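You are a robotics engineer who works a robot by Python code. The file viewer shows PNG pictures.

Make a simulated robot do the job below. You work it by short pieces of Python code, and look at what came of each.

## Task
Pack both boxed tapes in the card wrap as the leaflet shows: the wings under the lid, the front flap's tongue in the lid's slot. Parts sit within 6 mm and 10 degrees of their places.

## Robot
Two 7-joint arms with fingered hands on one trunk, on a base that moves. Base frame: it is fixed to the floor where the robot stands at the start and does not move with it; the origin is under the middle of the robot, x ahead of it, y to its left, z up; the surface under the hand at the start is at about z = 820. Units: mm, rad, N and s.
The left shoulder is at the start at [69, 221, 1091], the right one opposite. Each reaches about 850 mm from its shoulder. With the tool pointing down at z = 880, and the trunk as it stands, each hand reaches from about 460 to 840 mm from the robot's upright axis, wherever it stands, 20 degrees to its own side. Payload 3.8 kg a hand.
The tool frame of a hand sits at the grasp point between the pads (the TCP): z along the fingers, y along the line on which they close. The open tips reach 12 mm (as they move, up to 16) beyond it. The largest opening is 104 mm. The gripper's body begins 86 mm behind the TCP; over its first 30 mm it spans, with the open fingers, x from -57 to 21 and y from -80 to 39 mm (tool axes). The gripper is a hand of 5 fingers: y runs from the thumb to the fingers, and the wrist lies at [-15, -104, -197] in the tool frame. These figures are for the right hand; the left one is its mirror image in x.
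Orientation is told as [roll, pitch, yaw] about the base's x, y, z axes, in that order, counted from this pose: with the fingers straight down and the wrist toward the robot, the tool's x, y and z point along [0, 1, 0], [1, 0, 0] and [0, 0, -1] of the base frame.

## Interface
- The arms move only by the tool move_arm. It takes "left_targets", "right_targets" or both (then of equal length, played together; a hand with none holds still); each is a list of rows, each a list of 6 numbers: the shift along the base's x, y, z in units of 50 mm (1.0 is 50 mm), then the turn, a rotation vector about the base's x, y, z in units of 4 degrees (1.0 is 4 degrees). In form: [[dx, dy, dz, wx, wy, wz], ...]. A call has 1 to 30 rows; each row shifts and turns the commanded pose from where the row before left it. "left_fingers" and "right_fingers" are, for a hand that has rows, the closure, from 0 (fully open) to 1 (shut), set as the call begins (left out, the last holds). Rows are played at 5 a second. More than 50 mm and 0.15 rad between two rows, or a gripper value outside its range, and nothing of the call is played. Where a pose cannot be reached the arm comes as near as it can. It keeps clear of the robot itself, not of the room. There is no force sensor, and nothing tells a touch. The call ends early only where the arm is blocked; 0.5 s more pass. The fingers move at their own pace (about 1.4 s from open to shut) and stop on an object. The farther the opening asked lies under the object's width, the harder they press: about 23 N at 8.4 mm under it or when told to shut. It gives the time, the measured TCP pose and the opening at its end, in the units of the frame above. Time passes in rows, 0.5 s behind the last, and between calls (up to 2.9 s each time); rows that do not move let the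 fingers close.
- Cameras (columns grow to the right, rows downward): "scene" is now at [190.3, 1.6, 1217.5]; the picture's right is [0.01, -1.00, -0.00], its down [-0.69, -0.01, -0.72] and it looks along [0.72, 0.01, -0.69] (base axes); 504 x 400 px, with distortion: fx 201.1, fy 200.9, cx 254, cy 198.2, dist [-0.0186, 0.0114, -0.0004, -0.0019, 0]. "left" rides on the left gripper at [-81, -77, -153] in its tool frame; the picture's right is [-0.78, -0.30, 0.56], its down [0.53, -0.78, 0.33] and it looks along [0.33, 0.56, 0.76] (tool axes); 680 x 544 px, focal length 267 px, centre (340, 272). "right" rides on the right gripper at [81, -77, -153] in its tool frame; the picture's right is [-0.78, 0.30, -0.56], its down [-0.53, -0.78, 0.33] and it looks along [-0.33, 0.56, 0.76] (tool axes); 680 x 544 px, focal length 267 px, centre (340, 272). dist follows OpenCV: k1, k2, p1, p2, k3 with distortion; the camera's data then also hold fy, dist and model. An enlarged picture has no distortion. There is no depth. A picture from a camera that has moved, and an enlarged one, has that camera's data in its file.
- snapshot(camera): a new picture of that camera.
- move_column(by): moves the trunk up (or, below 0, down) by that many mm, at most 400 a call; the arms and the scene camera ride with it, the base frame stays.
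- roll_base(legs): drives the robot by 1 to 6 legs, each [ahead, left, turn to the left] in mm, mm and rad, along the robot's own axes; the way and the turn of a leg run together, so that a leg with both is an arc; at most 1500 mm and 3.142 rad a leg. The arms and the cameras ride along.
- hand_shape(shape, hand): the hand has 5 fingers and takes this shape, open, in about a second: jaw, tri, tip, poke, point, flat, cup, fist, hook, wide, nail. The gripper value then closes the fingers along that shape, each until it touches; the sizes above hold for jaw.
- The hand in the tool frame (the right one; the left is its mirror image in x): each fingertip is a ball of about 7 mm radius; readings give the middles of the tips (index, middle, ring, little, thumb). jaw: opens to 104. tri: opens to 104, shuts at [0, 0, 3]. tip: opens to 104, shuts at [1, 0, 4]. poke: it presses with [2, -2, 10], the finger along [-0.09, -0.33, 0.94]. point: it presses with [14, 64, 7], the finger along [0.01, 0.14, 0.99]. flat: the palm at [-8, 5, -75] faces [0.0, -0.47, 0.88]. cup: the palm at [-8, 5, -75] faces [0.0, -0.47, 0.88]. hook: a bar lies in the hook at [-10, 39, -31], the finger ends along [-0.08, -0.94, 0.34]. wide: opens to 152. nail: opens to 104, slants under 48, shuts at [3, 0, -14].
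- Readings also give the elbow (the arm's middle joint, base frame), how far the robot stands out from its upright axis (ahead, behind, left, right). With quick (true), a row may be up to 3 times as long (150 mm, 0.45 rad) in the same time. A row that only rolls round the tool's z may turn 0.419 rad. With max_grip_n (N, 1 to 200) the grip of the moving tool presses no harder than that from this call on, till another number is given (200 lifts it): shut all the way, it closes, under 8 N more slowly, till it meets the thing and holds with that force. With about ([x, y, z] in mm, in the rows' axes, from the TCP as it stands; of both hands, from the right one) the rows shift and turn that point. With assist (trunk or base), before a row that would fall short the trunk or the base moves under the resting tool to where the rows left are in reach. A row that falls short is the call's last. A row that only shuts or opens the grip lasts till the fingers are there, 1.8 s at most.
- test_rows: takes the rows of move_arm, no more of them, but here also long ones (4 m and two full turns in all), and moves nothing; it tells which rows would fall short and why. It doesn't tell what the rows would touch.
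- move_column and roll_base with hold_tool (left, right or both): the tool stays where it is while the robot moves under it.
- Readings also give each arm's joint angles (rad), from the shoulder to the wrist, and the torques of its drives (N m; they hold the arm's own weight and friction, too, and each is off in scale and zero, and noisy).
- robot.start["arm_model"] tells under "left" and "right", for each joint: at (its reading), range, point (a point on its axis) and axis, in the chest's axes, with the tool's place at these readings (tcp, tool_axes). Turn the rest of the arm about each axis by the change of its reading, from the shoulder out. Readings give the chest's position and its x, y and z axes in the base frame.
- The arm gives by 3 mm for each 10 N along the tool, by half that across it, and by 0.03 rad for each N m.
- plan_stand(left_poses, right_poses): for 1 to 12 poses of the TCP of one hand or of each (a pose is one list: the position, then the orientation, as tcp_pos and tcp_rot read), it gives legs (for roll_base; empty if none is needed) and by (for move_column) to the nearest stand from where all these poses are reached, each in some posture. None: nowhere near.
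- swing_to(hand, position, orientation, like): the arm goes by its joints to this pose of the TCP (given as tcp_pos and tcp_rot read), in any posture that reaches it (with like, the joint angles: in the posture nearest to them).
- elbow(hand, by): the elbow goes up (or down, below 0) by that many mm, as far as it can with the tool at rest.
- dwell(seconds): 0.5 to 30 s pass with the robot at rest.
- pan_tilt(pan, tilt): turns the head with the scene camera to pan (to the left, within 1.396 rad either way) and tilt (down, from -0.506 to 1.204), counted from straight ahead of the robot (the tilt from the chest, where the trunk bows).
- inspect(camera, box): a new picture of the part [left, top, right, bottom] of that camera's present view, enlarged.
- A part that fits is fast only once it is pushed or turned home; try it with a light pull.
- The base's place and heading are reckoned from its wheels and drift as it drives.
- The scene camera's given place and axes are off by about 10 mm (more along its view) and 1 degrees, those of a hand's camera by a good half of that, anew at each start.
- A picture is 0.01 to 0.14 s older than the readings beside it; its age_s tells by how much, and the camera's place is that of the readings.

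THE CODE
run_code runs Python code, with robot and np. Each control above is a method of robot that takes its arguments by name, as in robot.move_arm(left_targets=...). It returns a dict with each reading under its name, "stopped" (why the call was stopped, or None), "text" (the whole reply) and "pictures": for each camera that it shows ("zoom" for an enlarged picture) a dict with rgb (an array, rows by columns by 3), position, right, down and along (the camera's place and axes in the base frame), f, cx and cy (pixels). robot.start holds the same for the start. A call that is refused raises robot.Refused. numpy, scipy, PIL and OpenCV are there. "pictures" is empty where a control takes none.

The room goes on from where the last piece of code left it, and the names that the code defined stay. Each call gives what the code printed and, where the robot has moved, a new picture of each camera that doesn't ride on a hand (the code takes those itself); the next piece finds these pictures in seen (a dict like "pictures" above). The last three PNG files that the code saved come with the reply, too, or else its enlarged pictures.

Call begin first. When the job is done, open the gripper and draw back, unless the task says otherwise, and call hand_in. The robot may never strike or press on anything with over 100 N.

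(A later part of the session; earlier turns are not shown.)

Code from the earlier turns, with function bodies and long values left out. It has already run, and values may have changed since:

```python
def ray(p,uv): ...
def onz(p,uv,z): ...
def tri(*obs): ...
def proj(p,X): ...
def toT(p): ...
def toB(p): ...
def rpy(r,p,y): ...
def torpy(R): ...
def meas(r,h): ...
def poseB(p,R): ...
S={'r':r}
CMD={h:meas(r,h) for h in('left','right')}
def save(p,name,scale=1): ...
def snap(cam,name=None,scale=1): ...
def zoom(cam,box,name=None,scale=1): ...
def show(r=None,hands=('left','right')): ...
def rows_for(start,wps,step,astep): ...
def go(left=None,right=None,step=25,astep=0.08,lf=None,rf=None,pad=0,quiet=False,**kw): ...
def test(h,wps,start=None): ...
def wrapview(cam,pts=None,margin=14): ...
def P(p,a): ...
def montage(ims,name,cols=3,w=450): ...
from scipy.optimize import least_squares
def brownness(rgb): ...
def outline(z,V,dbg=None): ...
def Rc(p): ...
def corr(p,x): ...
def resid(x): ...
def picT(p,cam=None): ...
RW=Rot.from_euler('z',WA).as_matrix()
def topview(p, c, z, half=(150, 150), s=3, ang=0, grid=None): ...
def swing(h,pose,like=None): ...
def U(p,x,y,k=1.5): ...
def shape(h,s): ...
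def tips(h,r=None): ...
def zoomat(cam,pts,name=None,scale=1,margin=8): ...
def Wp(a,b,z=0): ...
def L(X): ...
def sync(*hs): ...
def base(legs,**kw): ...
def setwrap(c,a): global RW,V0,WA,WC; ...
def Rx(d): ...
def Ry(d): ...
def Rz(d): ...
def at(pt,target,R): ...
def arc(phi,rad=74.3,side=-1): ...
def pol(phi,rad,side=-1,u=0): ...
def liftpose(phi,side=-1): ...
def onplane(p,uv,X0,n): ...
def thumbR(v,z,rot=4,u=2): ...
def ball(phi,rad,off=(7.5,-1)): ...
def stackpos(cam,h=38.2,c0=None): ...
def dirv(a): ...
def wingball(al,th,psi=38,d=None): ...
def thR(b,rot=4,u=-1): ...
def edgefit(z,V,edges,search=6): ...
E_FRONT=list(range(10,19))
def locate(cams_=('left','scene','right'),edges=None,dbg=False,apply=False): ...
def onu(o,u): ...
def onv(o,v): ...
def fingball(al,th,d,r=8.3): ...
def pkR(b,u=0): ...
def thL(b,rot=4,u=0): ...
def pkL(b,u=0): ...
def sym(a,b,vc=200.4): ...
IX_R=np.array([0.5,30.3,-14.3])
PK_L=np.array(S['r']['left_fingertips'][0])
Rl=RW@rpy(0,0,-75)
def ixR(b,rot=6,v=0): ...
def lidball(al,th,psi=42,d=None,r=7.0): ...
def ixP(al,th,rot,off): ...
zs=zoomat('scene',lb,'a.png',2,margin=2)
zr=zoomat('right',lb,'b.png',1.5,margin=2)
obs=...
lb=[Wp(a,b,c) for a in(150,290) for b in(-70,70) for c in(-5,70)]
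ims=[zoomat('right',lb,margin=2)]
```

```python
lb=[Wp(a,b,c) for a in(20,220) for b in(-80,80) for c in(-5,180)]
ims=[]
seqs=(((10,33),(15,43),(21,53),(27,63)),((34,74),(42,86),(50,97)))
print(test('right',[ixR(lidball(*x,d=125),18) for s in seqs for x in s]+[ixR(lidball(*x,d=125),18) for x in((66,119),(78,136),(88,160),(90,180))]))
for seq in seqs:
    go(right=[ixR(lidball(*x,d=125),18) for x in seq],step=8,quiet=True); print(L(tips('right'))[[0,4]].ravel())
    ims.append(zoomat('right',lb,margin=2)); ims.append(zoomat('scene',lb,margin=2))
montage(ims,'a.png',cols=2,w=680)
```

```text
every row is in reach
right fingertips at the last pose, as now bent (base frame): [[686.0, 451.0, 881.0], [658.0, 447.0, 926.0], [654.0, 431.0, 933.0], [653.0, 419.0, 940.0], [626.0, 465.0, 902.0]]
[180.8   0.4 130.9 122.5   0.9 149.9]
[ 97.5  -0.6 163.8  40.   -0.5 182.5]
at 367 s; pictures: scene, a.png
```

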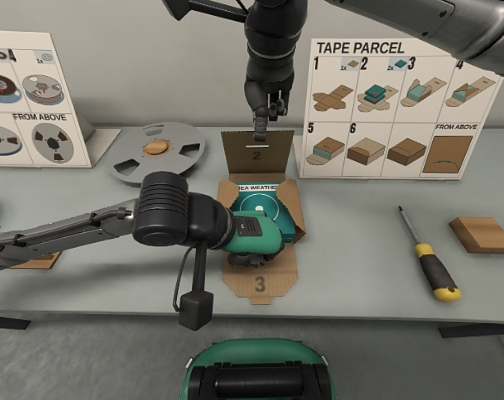

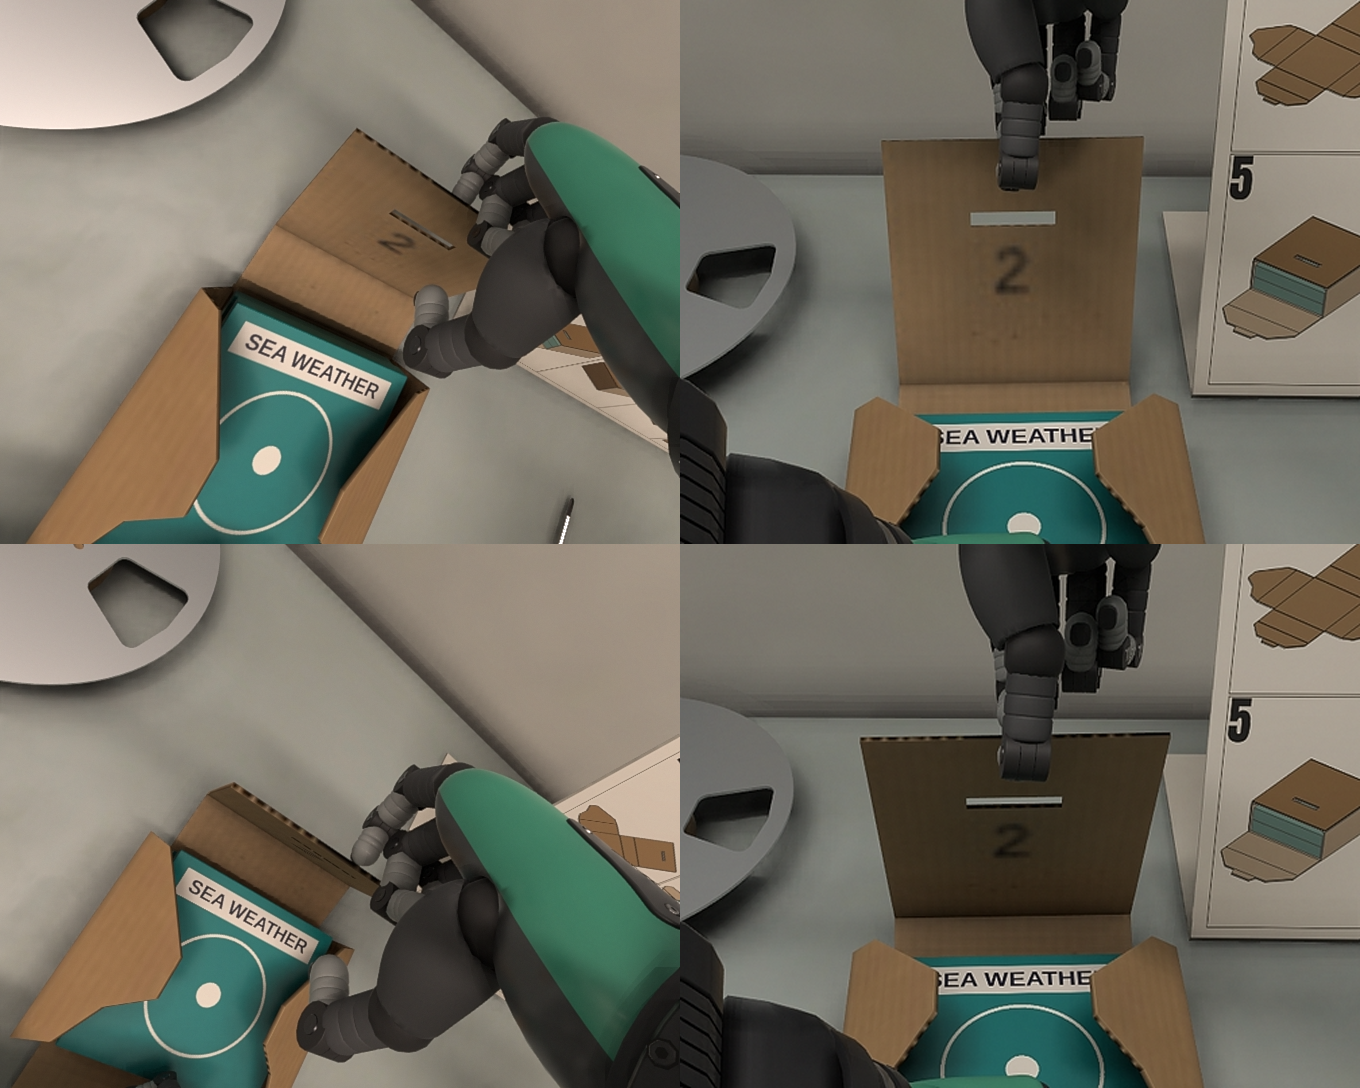

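```python
lb=[Wp(a,b,c) for a in(60,130) for b in(-80,80) for c in(0,180)]
zs=zoomat('scene',lb,'a.png',2,margin=2); zr=zoomat('right',lb,'b.png',1.5,margin=2); zl=snap('left','c.png',1.5)
```

```text
at 367 s; pictures: a.png, b.png, c.png
```

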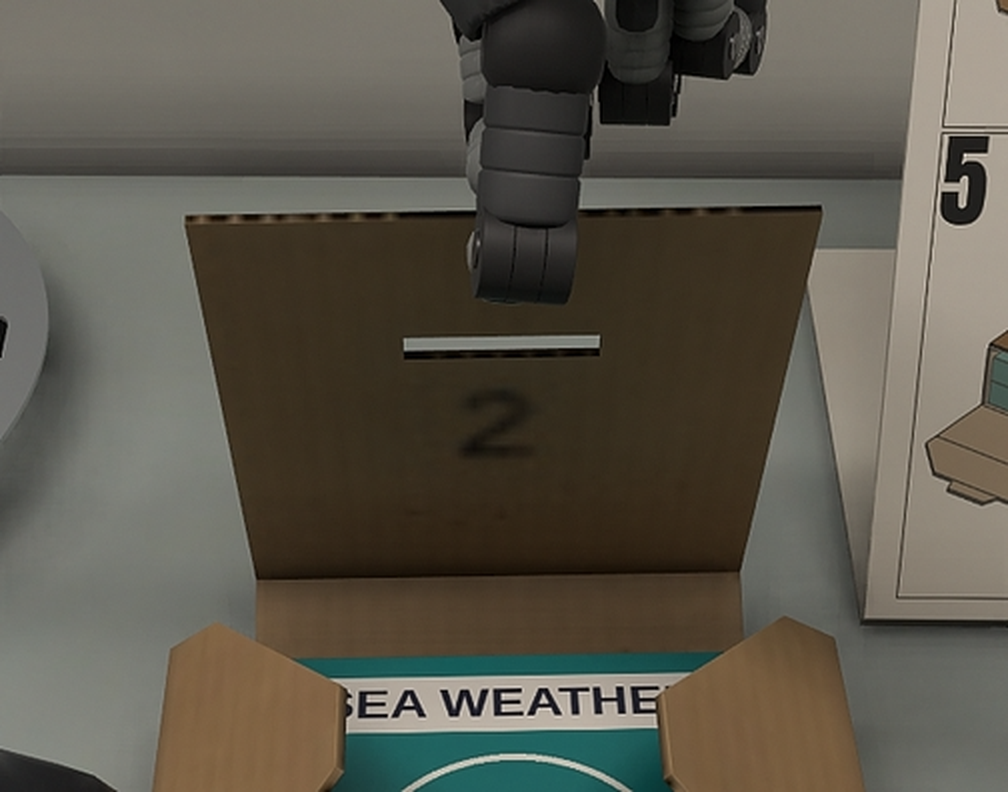

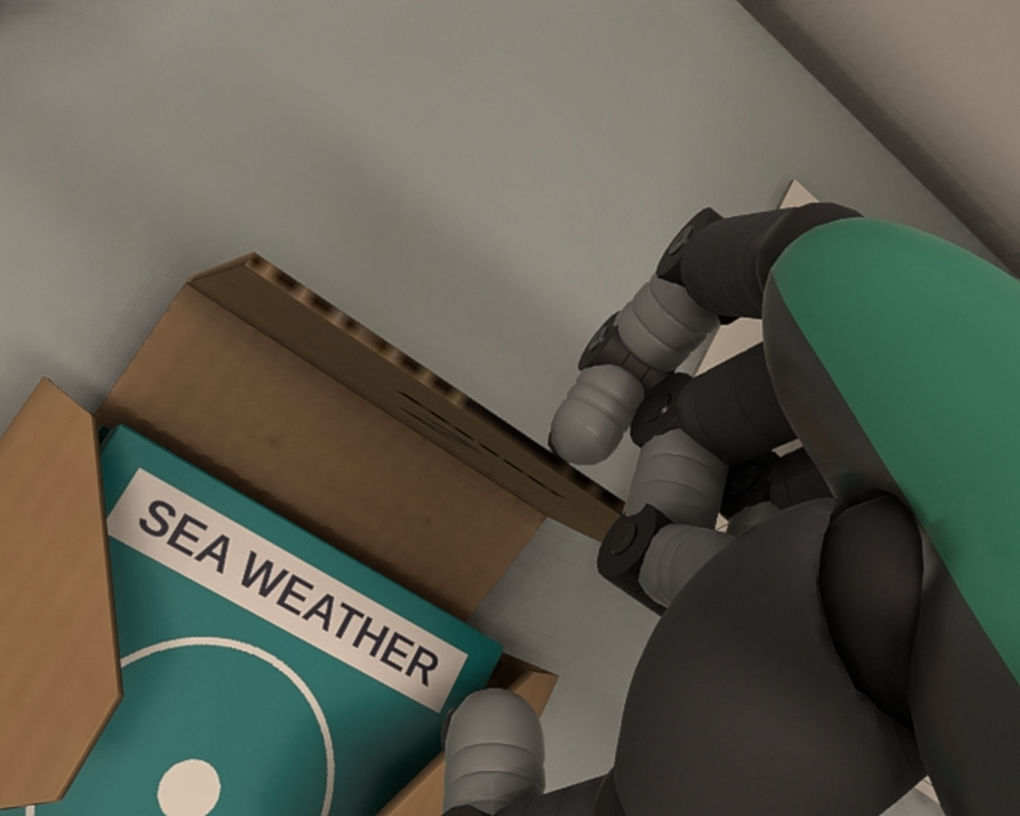

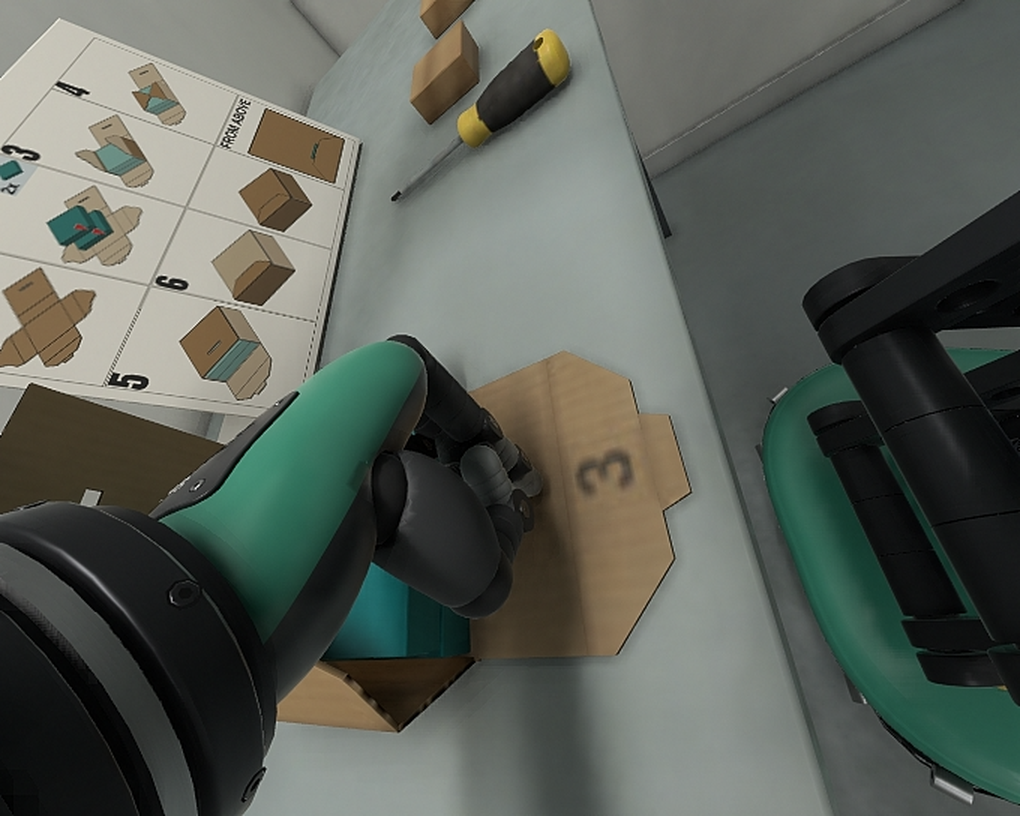

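```python
obs={'FL':[U(zs,187,222,2),U(zr,247,265)],'cL':[U(zs,257,579,2),U(zr,190,284)],'cR':[U(zs,740,572,2),U(zr,543,517)]}
Q={}
for k,o in obs.items():
    X,e=tri(*o);Q[k]=L(X);print(k,L(X),e)
c=(Q['cL']+Q['cR'])/2
print('al',np.degrees(np.arctan2(c[2]+0.5,c[0]-70)),'th',np.degrees(np.arctan2(*(Q['FL']-Q['cL'])[[2,0]])),L(tips('right'))[0],L(CMD['right'][0]+CMD['right'][1]@IX_R))
```

```text
FL [ 89.5  70.1 157.8] [0.7 0.7]
cL [115.2  69.9  21.9] [0.1 0.1]
cR [114.  -70.4  22.1] [0.8 0.8]
al 26.76337770044057 th 100.70633534746888 [ 97.5  -0.6 163.8] [ 96.7   0.  162.9]
at 367 s; pictures: none, as the robot has not moved
```

```python
print(lidball(26.8,100.7,psi=35,r=8))
ims=[]
lb=[Wp(a,b,c) for a in(-20,130) for b in(-80,80) for c in(0,180)]
go(right=[ixR(lidball(*x,psi=33,r=7.5),18) for x in((33,107),(40,114),(47,121))],step=6,quiet=True); print(L(tips('right'))[[0,4]].ravel())
ims.append(zoomat('right',lb,margin=2)); ims.append(zoomat('scene',lb,margin=2))
p,R=CMD['left']; go(left=[(p+[0,0,30],R)],step=8,quiet=True)
go(left=[P(Wp(-120,120,100),(0,0,-75)),P(Wp(0,230,90),(0,0,-80))],step=20)
ims.append(zoomat('left',lb,margin=2)); ims.append(zoomat('scene',lb,margin=2))
montage(ims,'a.png',cols=2,w=680)
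```

```text
[ 96.9 163.4]
[ 42.9   0.6 160.5 -16.1   1.1 180.2]
left p [492.4 248.1 879.9] rpy [ -0.1   0.1 -74.8] w 0.2 poke err [-109.9 -197.8  -33.4] rot err [0.  0.1 5.2] q [1.141, 0.96, -1.023, 2.512, 1.292, -1.21, 0.115]
at 372 s; pictures: scene, a.png
```

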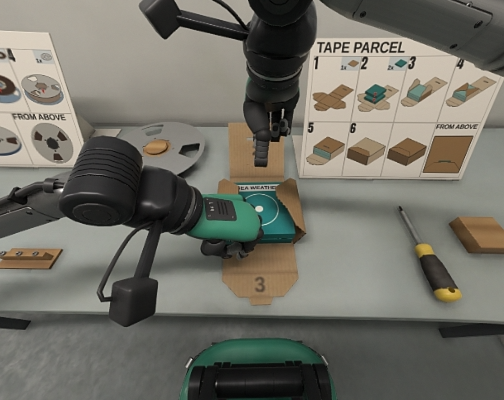

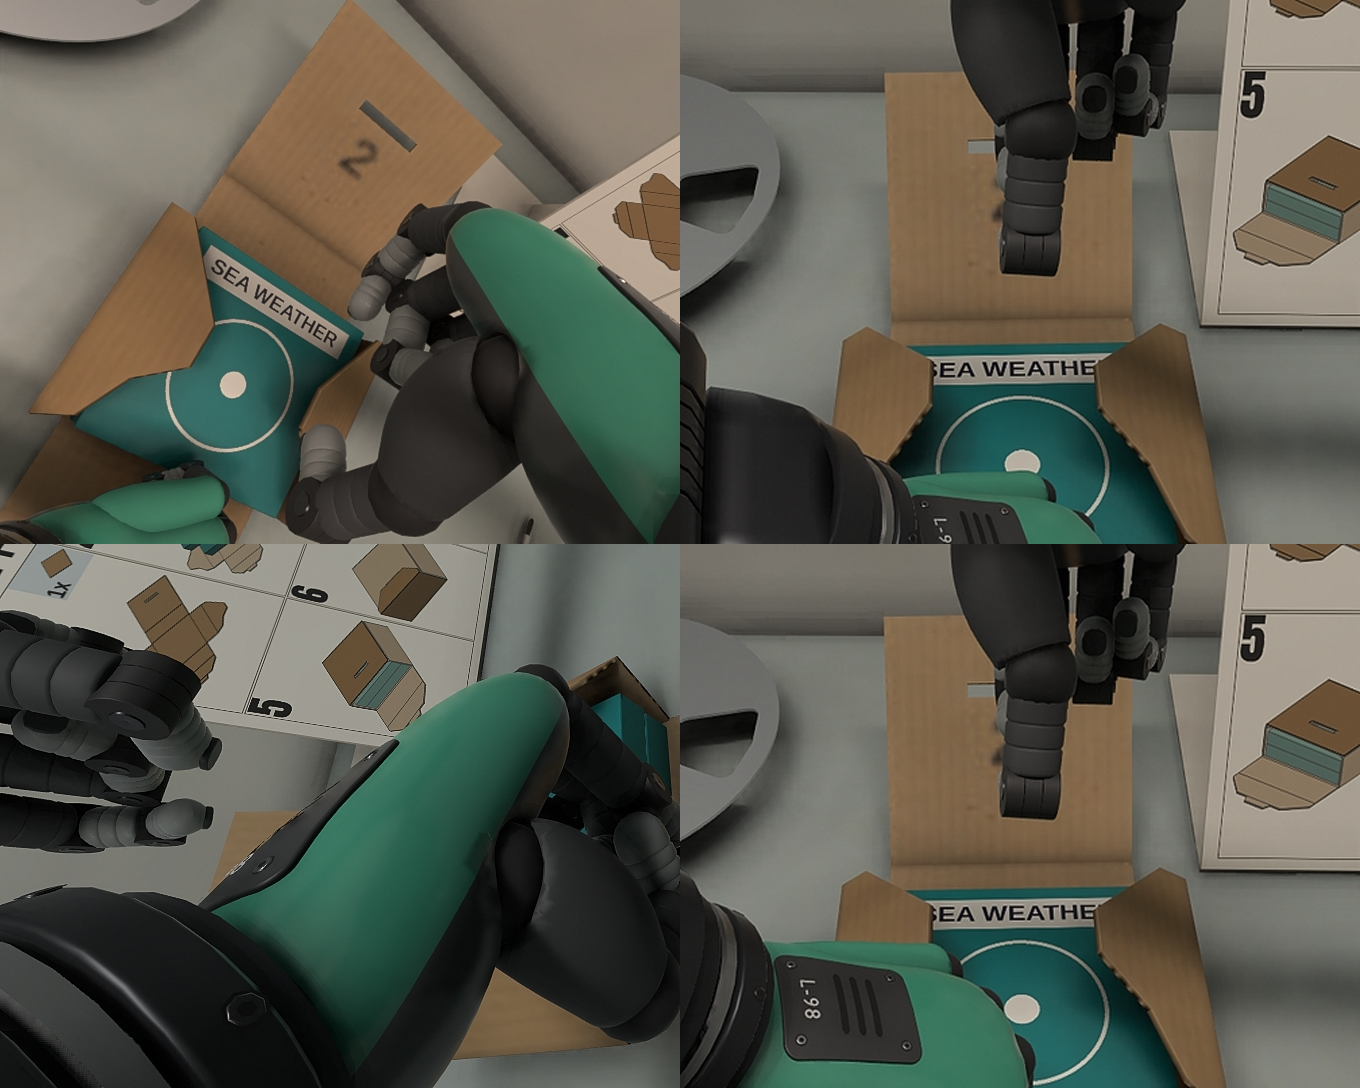

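```python
_go=go
def go(left=None,right=None,**kw):
    r=_go(left=left,right=right,**kw)
    for h,w in(('left',left),('right',right)):
        if w is not None and np.linalg.norm(meas(r,h)[0]-CMD[h][0])>14:
            print('SHORT',h,meas(r,h)[0]-CMD[h][0],r['text'][:300]); sync(h); raise RuntimeError('fell short')
    return r
sync('left')
go(left=[at(PK_L,Wp(-113,0,40),Rl),at(PK_L,Wp(-113,0,12),Rl)],step=10)
locate(('scene',),edges=E_FRONT,apply=True)
go(left=at(PK_L,Wp(-113,0,3.5),Rl),step=3,pad=1); print(L(tips('left'))[0])
lb=[Wp(a,b,c) for a in(60,250) for b in(-80,80) for c in(0,120)]
zs=zoomat('scene',lb,'a.png',2,margin=2); zr=zoomat('right',lb,'b.png',1.5,margin=2)
shape('right','hook'); go(right=CMD['right'],rf=0.0,pad=5); print(S['r']['right_fingertips'])
snap('right','c.png',1.5);
```

```text
left p [493.6 218.6 835.4] rpy [ -0.1   0.1 -74.8] w 0.2 poke err [ 0.2  3.2 -2.7] rot err [ 0.   0.1 -0.2] q [1.084, 0.84, -1.148, 2.442, 1.091, -1.185, 0.147]
wrap [604.1 215.5 823.4] 0.62 med 0.45 [9] maxcorr 0.3
left p [495.5 216.9 832.6] rpy [  0.1  -0.4 -74.7] w 0.2 poke err [2.4 2.1 2.9] rot err [-0.4 -0.2 -0.2] q [1.075, 0.838, -1.154, 2.438, 1.077, -1.175, 0.145]
[-112.     3.7    7.4]
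right hook 40.2 [[8.6, 34.9, -15.7], [-10.2, 39.2, -8.2], [-28.2, 31.9, -14.9], [-48.3, 24.4, -29.0], [48.3, 48.9, -42.3]]
right p [612.  215.6 980.8] rpy [ 0.3 17.9  0.5] w 40.2 hook err [0.9 0.2 2.1] rot err [ 0.3 -0.1 -0.1] q [1.854, 0.485, -1.321, 1.929, 1.398, -1.763, 1.401]
[[8.2, 33.5, -16.4], [-9.8, 37.1, -9.6], [-28.3, 31.1, -15.1], [-47.3, 22.2, -31.4], [48.3, 48.9, -42.3]]
at 378 s; pictures: scene, a.png, b.png, c.png
```

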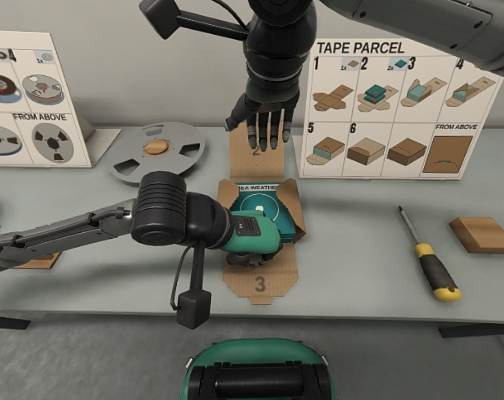

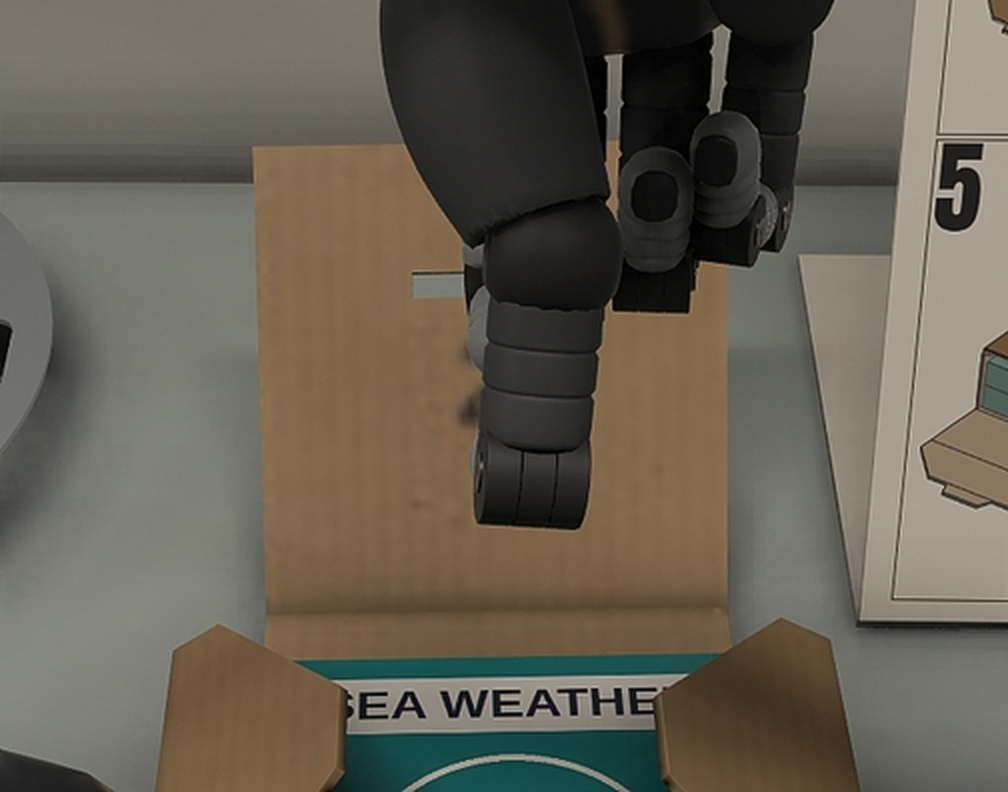

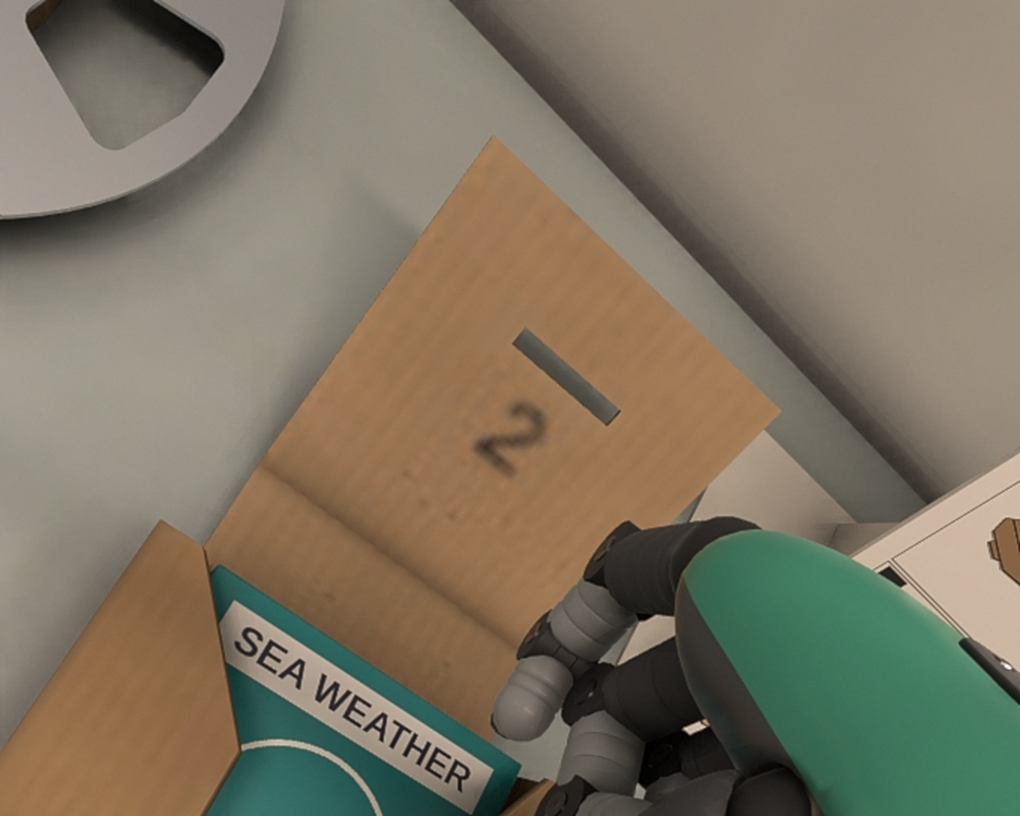

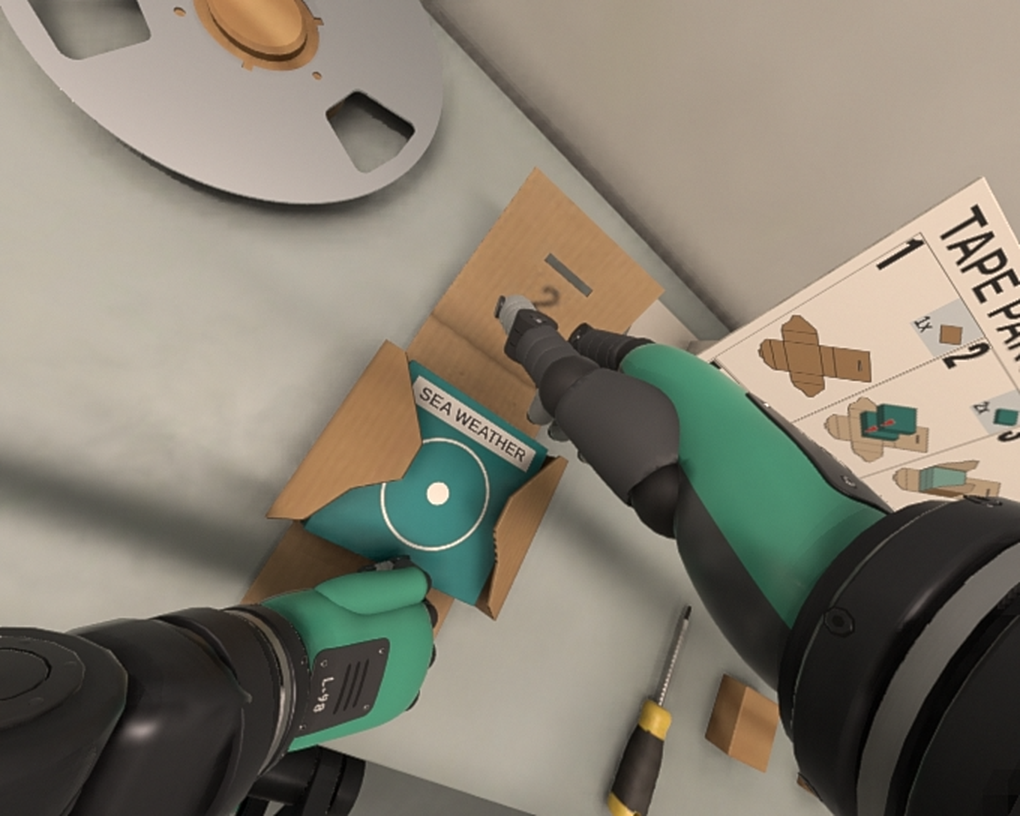

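```python
def lidstate(oFL,oC):
    F,e1=tri(*oFL);C,e2=tri(*oC);F=L(F);C=L(C)
    al=np.degrees(np.arctan2(C[2]+0.5,C[0]-70));th=np.degrees(np.arctan2(F[2]-C[2],F[0]-C[0]))
    print('tip',F,'crease',C,'al %.1f th %.1f'%(al,th),e1,e2); return al,th
al,th=lidstate([U(zs,253,147,2),U(zr,493,135)],[U(zs,266,614,2),U(zr,261,462)])
HK=np.array([-28.3,31.1,-15.1])
def hk(b,rot=15,v=12): return at(HK,Wp(b[0],v,b[1]),RW@Ry(rot)@rpy(0,0,0))
tipb=lidball(al,th,d=139.5); print(tipb,lidball(al,th,d=112))
wp=[hk((150,190)),hk((255,130)),hk(tipb+[22,-12]),hk(lidball(al,th,d=125)+[6,-6])]
print(test('right',wp))
go(right=wp[:2],step=20); sync('right'); go(right=wp[2:],step=8,pad=1); print(L(tips('right')))
lb=[Wp(a,b,c) for a in(150,270) for b in(-80,100) for c in(30,130)]
zs=zoomat('scene',lb,'a.png',2,margin=2); zr=zoomat('right',lb,'b.png',1.5,margin=2)
```

```text
tip [223.6  70.9  96.3] crease [123.3  70.9  -0.1] al 0.5 th 43.8 [0.5 0.5] [0.2 0.2]
[228.2  89.6] [208.4  70.6]
every row is in reach
right fingertips at the last pose, as now bent (base frame): [[966.0, 433.0, 900.0], [964.0, 415.0, 893.0], [956.0, 398.0, 899.0], [947.0, 381.0, 917.0], [997.0, 467.0, 921.0]]
right p [825.2 257.8 947.7] rpy [ 0.5 15.1  0.7] w 40.2 hook err [ 0.5 -0.4  0.8] rot err [ 0.4  0.1 -0. ] q [1.824, 0.014, -1.388, 0.843, 1.21, -1.47, 0.813]
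right p [795.6 259.2 893.7] rpy [ 0.  14.8  0.5] w 40.2 hook err [2.2 1.3 3.3] rot err [ 0.  -0.2 -0.2] q [1.749, 0.134, -1.461, 1.117, 1.176, -1.436, 0.984]
[[228.6  49.7  77.6]
 [230.3  31.7  70.1]
 [225.9  13.2  76.9]
 [221.4  -5.8  95. ]
 [250.3  89.8  98.7]]
at 384 s; pictures: scene, a.png, b.png
```

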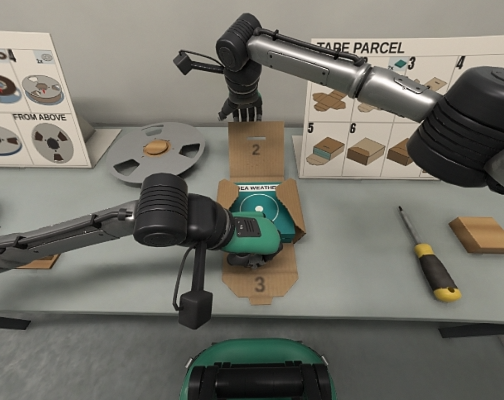

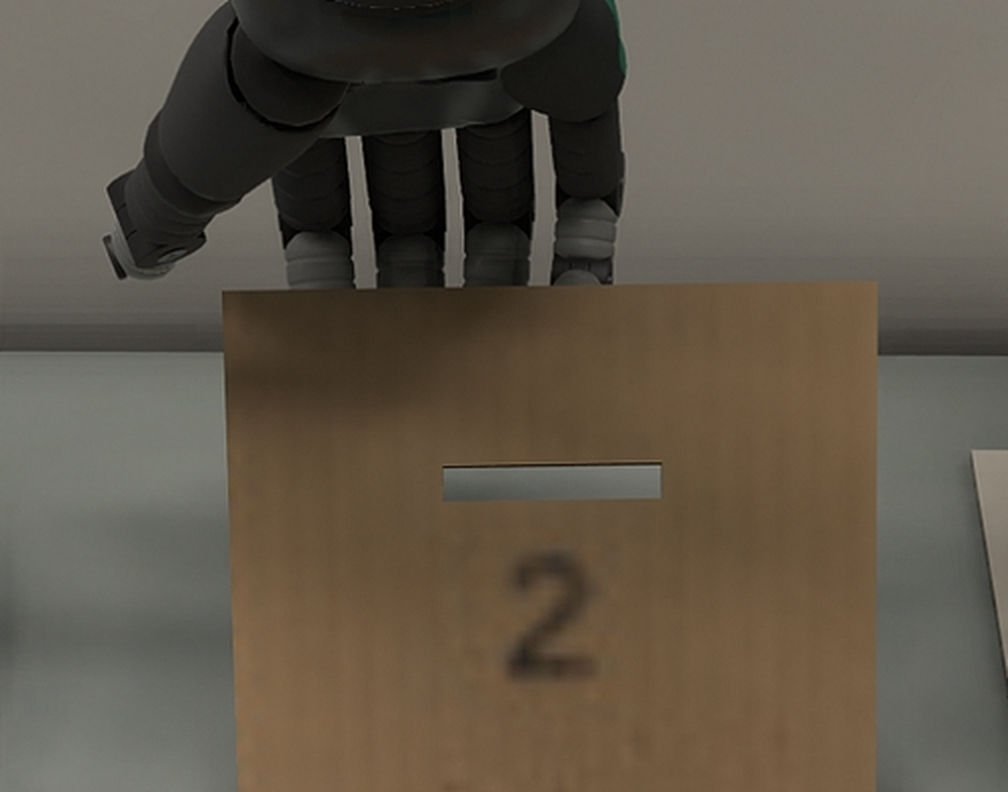

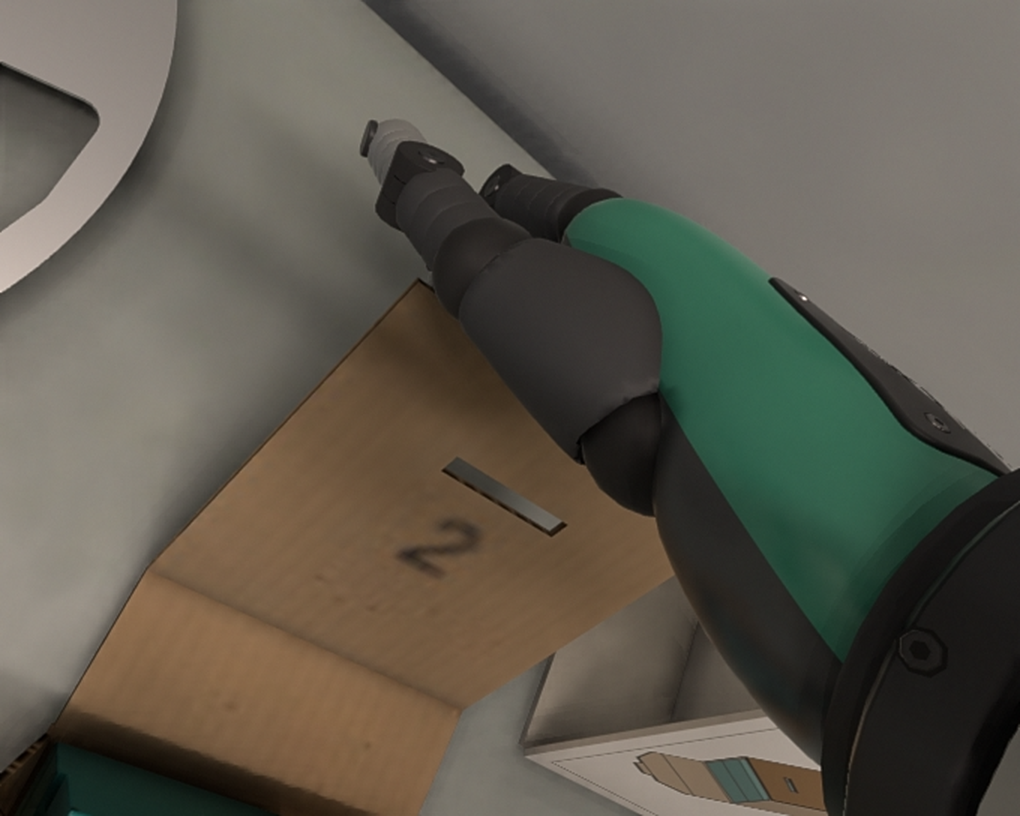

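```python
LT=np.array([-47.3,22.2,-31.4])
def lt(b,rot=15,v=-7): return at(LT,Wp(b[0],v,b[1]),RW@Ry(rot)@rpy(0,0,0))
off=np.array([-2,-2.5])
go(right=[lt((232,84)),lt((222,70)),lt(lidball(0.5,45,d=116)+off)],step=6,quiet=True); print(L(tips('right')))
ims=[]
lb=[Wp(a,b,c) for a in(40,220) for b in(-80,100) for c in(0,180)]
for seq in (((3,55),(8,67),(15,79)),((23,91),(32,104))):
    go(right=[lt(lidball(*x,d=116)+off) for x in seq],step=7,quiet=True); print(L(tips('right'))[[2,3]].ravel())
    ims.append(zoomat('right',lb,margin=2)); ims.append(zoomat('scene',lb,margin=2))
montage(ims,'a.png',cols=2,w=680); zr,zs=ims[-2:]
```

```text
[[216.5  48.1  56.3]
 [218.2  30.1  48.8]
 [213.8  11.6  55.7]
 [209.3  -7.4  73.7]
 [237.2  89.3  76.4]]
[153.1  13.  104.4 147.7  -5.6 121.6]
[ 99.1  11.8 121.6  94.1  -6.4 139.2]
at 392 s; pictures: scene, a.png
```

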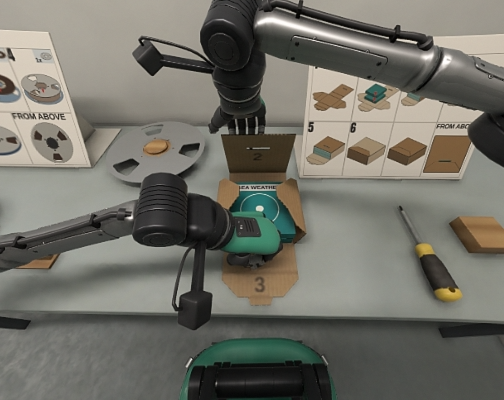

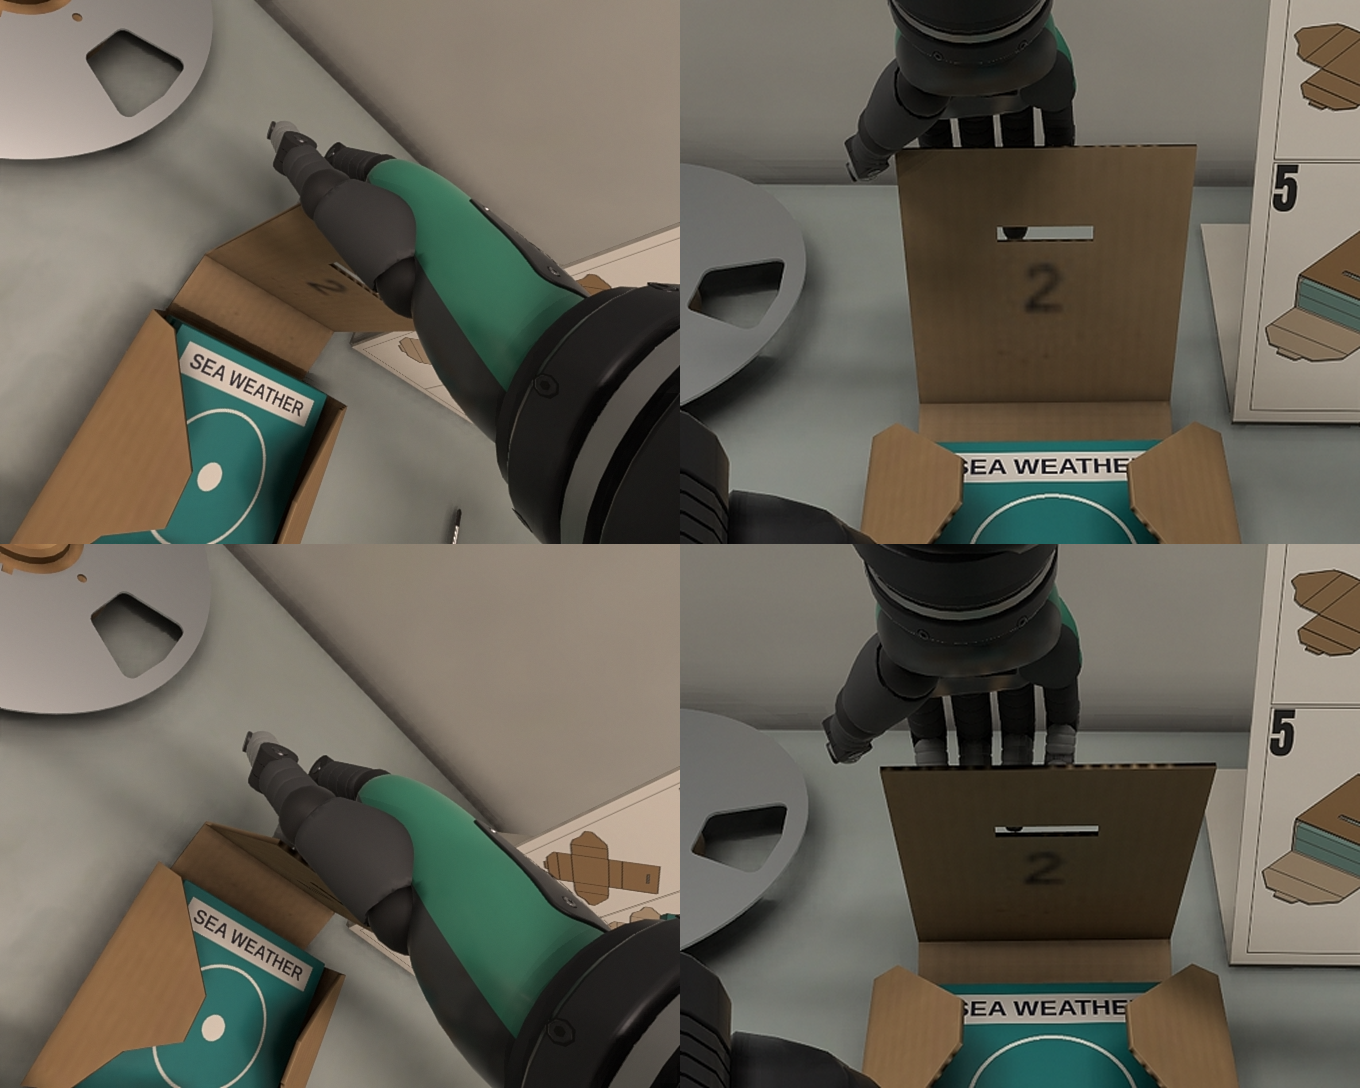

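```python
def chainfit(obs,x0,L1=51,L2=139.5,sgn=1):
    # obs: list of (kind, v, (pic,uv)); kind 'c' crease, 't' tip (inner face)
    def pts(x,k,v):
        al,th=x; c=np.array([70.7,-1.3])+L1*dirv(al)
        q=c+1.2*dirv((al+th)/2+90) if k=='c' else c+L2*dirv(th)+1.2*dirv(th+90)
        return Wp(sgn*q[0],v,q[1])
    f=lambda x:np.concatenate([proj(o[0],pts(x,k,v))[0]-o[1] for k,v,o in obs])
    s=least_squares(f,x0); print('al,th',s.x,'res',s.fun); return s.x
def Mz(p,x,y,w=680): k=w/p['rgb'].shape[1]; kk=w*0.8/p['rgb'].shape[0]; return (p,((x+.5)/k-.5,(y+.5)/kk-.5))
al,th=chainfit([('c',70.8,Mz(zs,919-680,941-544)),('c',-70.8,Mz(zs,1170-680,939-544)),('t',70.8,Mz(zs,882-680,771-544)),('t',-70.8,Mz(zs,1215-680,768-544)),('c',70.8,Mz(zr,207,824-544))],[30,105])
p,R=CMD['left']
wp=[(p+[0,0,30],R),P(Wp(-95,20,110),(0,0,-70)),P(Wp(-60,110,130),(0,0,-70)),P(Wp(10,220,110),(0,0,-75))]
print(test('left',wp))
```

```text
al,th [ 28.6 105.1] res [-3.3  0.7 -2.8 -1.1 -5.4  1.  -2.3 -1.  -2.1 -2.2]
every row is in reach
left fingertips at the last pose, as now bent (base frame): [[791.0, 661.0, 932.0], [804.0, 656.0, 978.0], [820.0, 659.0, 986.0], [832.0, 662.0, 993.0], [789.0, 655.0, 972.0]]
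at 392 s; pictures: scene
```

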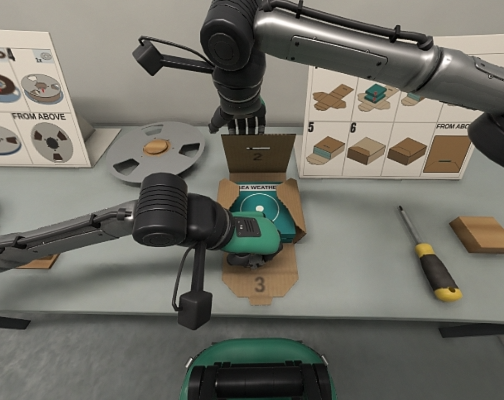

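```python
b0=L(tips('right'))[2]; C2=np.array([70.7,-1.3])+51*dirv(28.6); rel=b0[[0,2]]-C2; print(rel@dirv(105.1),rel@dirv(15.1))
def ringball(al,th,d=100,n=10.5): return np.array([70.7,-1.3])+51*dirv(al)+d*dirv(th)+n*dirv(th-90)
cm=L(CMD['right'][0]+CMD['right'][1]@HK); offh=cm[[0,2]]-b0[[0,2]]; print(offh)
d0,n0=rel@dirv(105.1),rel@dirv(15.1)
go(right=[hk(ringball(a,a+76,d0,n0)+offh) for a in(34,40,46,52)],step=6,quiet=True); print(L(tips('right'))[[2,3]].ravel())
lb=[Wp(a,b,c) for a in(-20,120) for b in(-80,80) for c in(0,170)]
zs=zoomat('scene',lb,'a.png',2,margin=2); zr=zoomat('right',lb,'b.png',1.5,margin=2)
```

```text
99.35046001948007 9.85886582999752
[-2.6 -1.8]
[ 48.2  10.5 124.3  41.4  -8.  141.1]
at 394 s; pictures: scene, a.png, b.png
```

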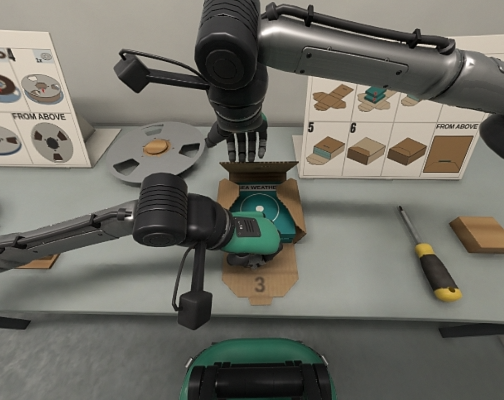

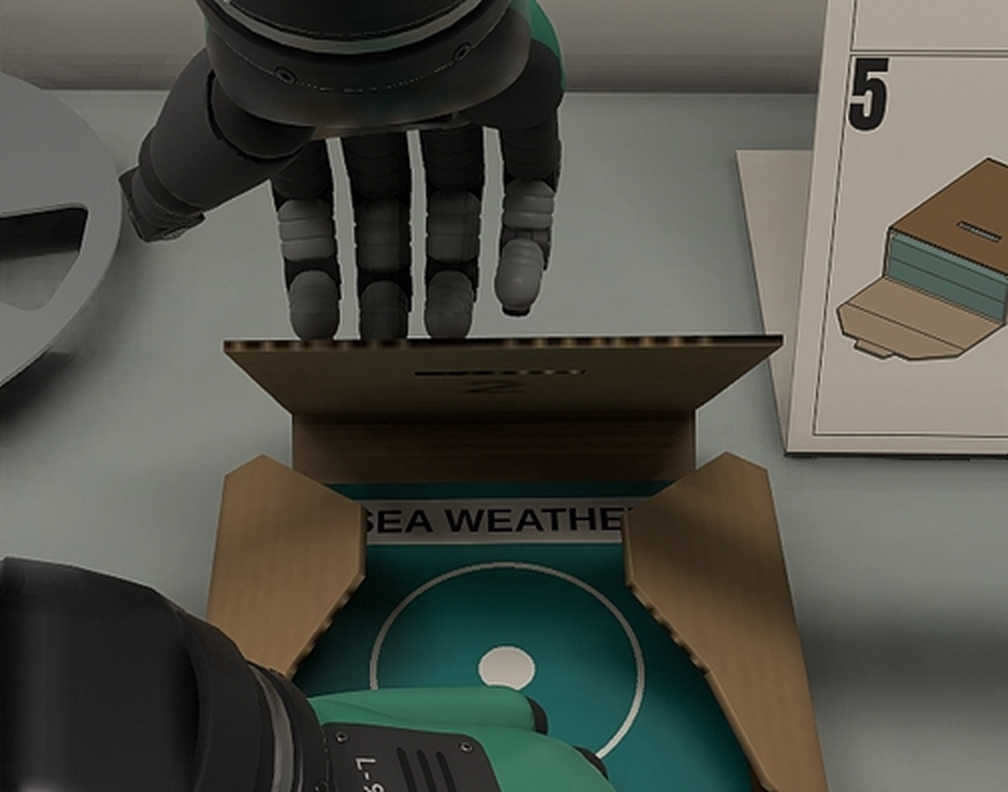

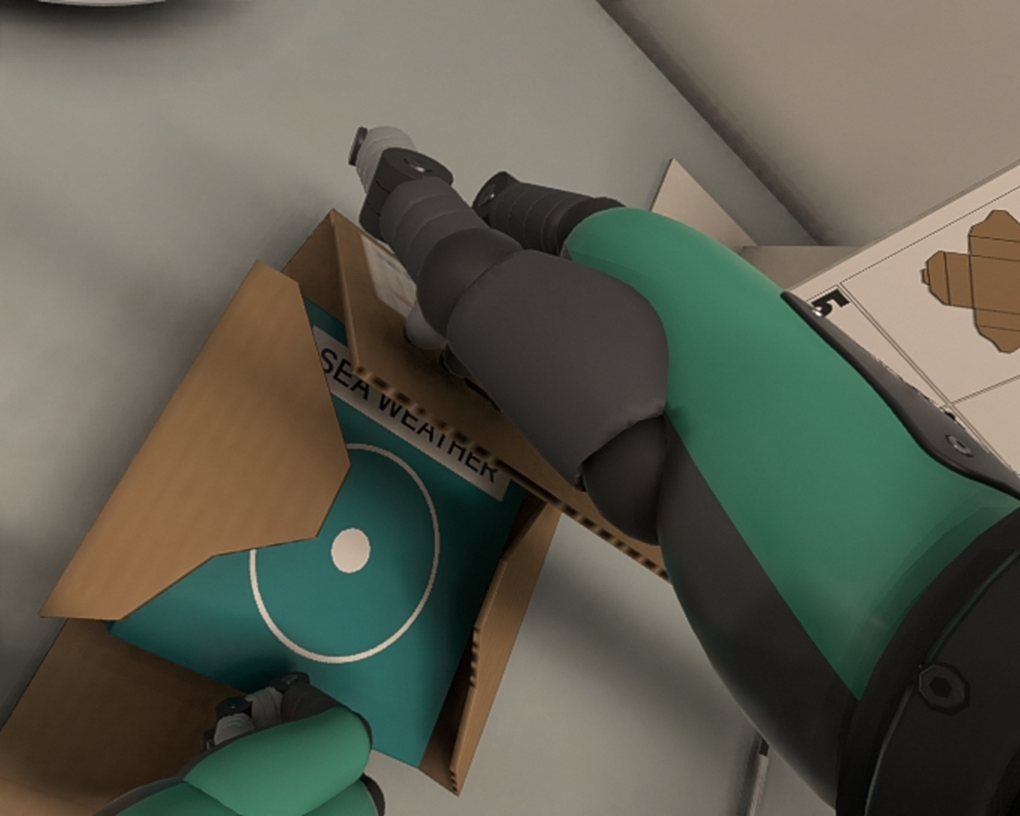

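```python
al,th=chainfit([('c',70.8,U(zs,293,414,2)),('c',-70.8,U(zs,696,410,2)),('t',70.8,U(zs,224,352,2)),('t',-70.8,U(zs,782,346,2)),('c',70.8,U(zr,332,212)),('t',70.8,U(zr,352,376))],[50,128])
go(right=[hk(ringball(a,a+76,d0,n0)+offh) for a in(57,62,67)],step=6,quiet=True); print(L(tips('right'))[[2,3]].ravel())
lb=[Wp(a,b,c) for a in(-50,100) for b in(-90,90) for c in(0,150)]
zs=zoomat('scene',lb,'a.png',2,margin=2); zr=zoomat('right',lb,'b.png',1.5,margin=2)
```

```text
al,th [ 39.7 129. ] res [-3.7 -0.1 -3.1 -1.6 -3.6  0.7 -1.9 -1.2 -1.9 -0.6 -0.9 -0.2]
[ 15.7  12.7 115.1   8.9  -5.7 131.9]
at 397 s; pictures: scene, a.png, b.png
```

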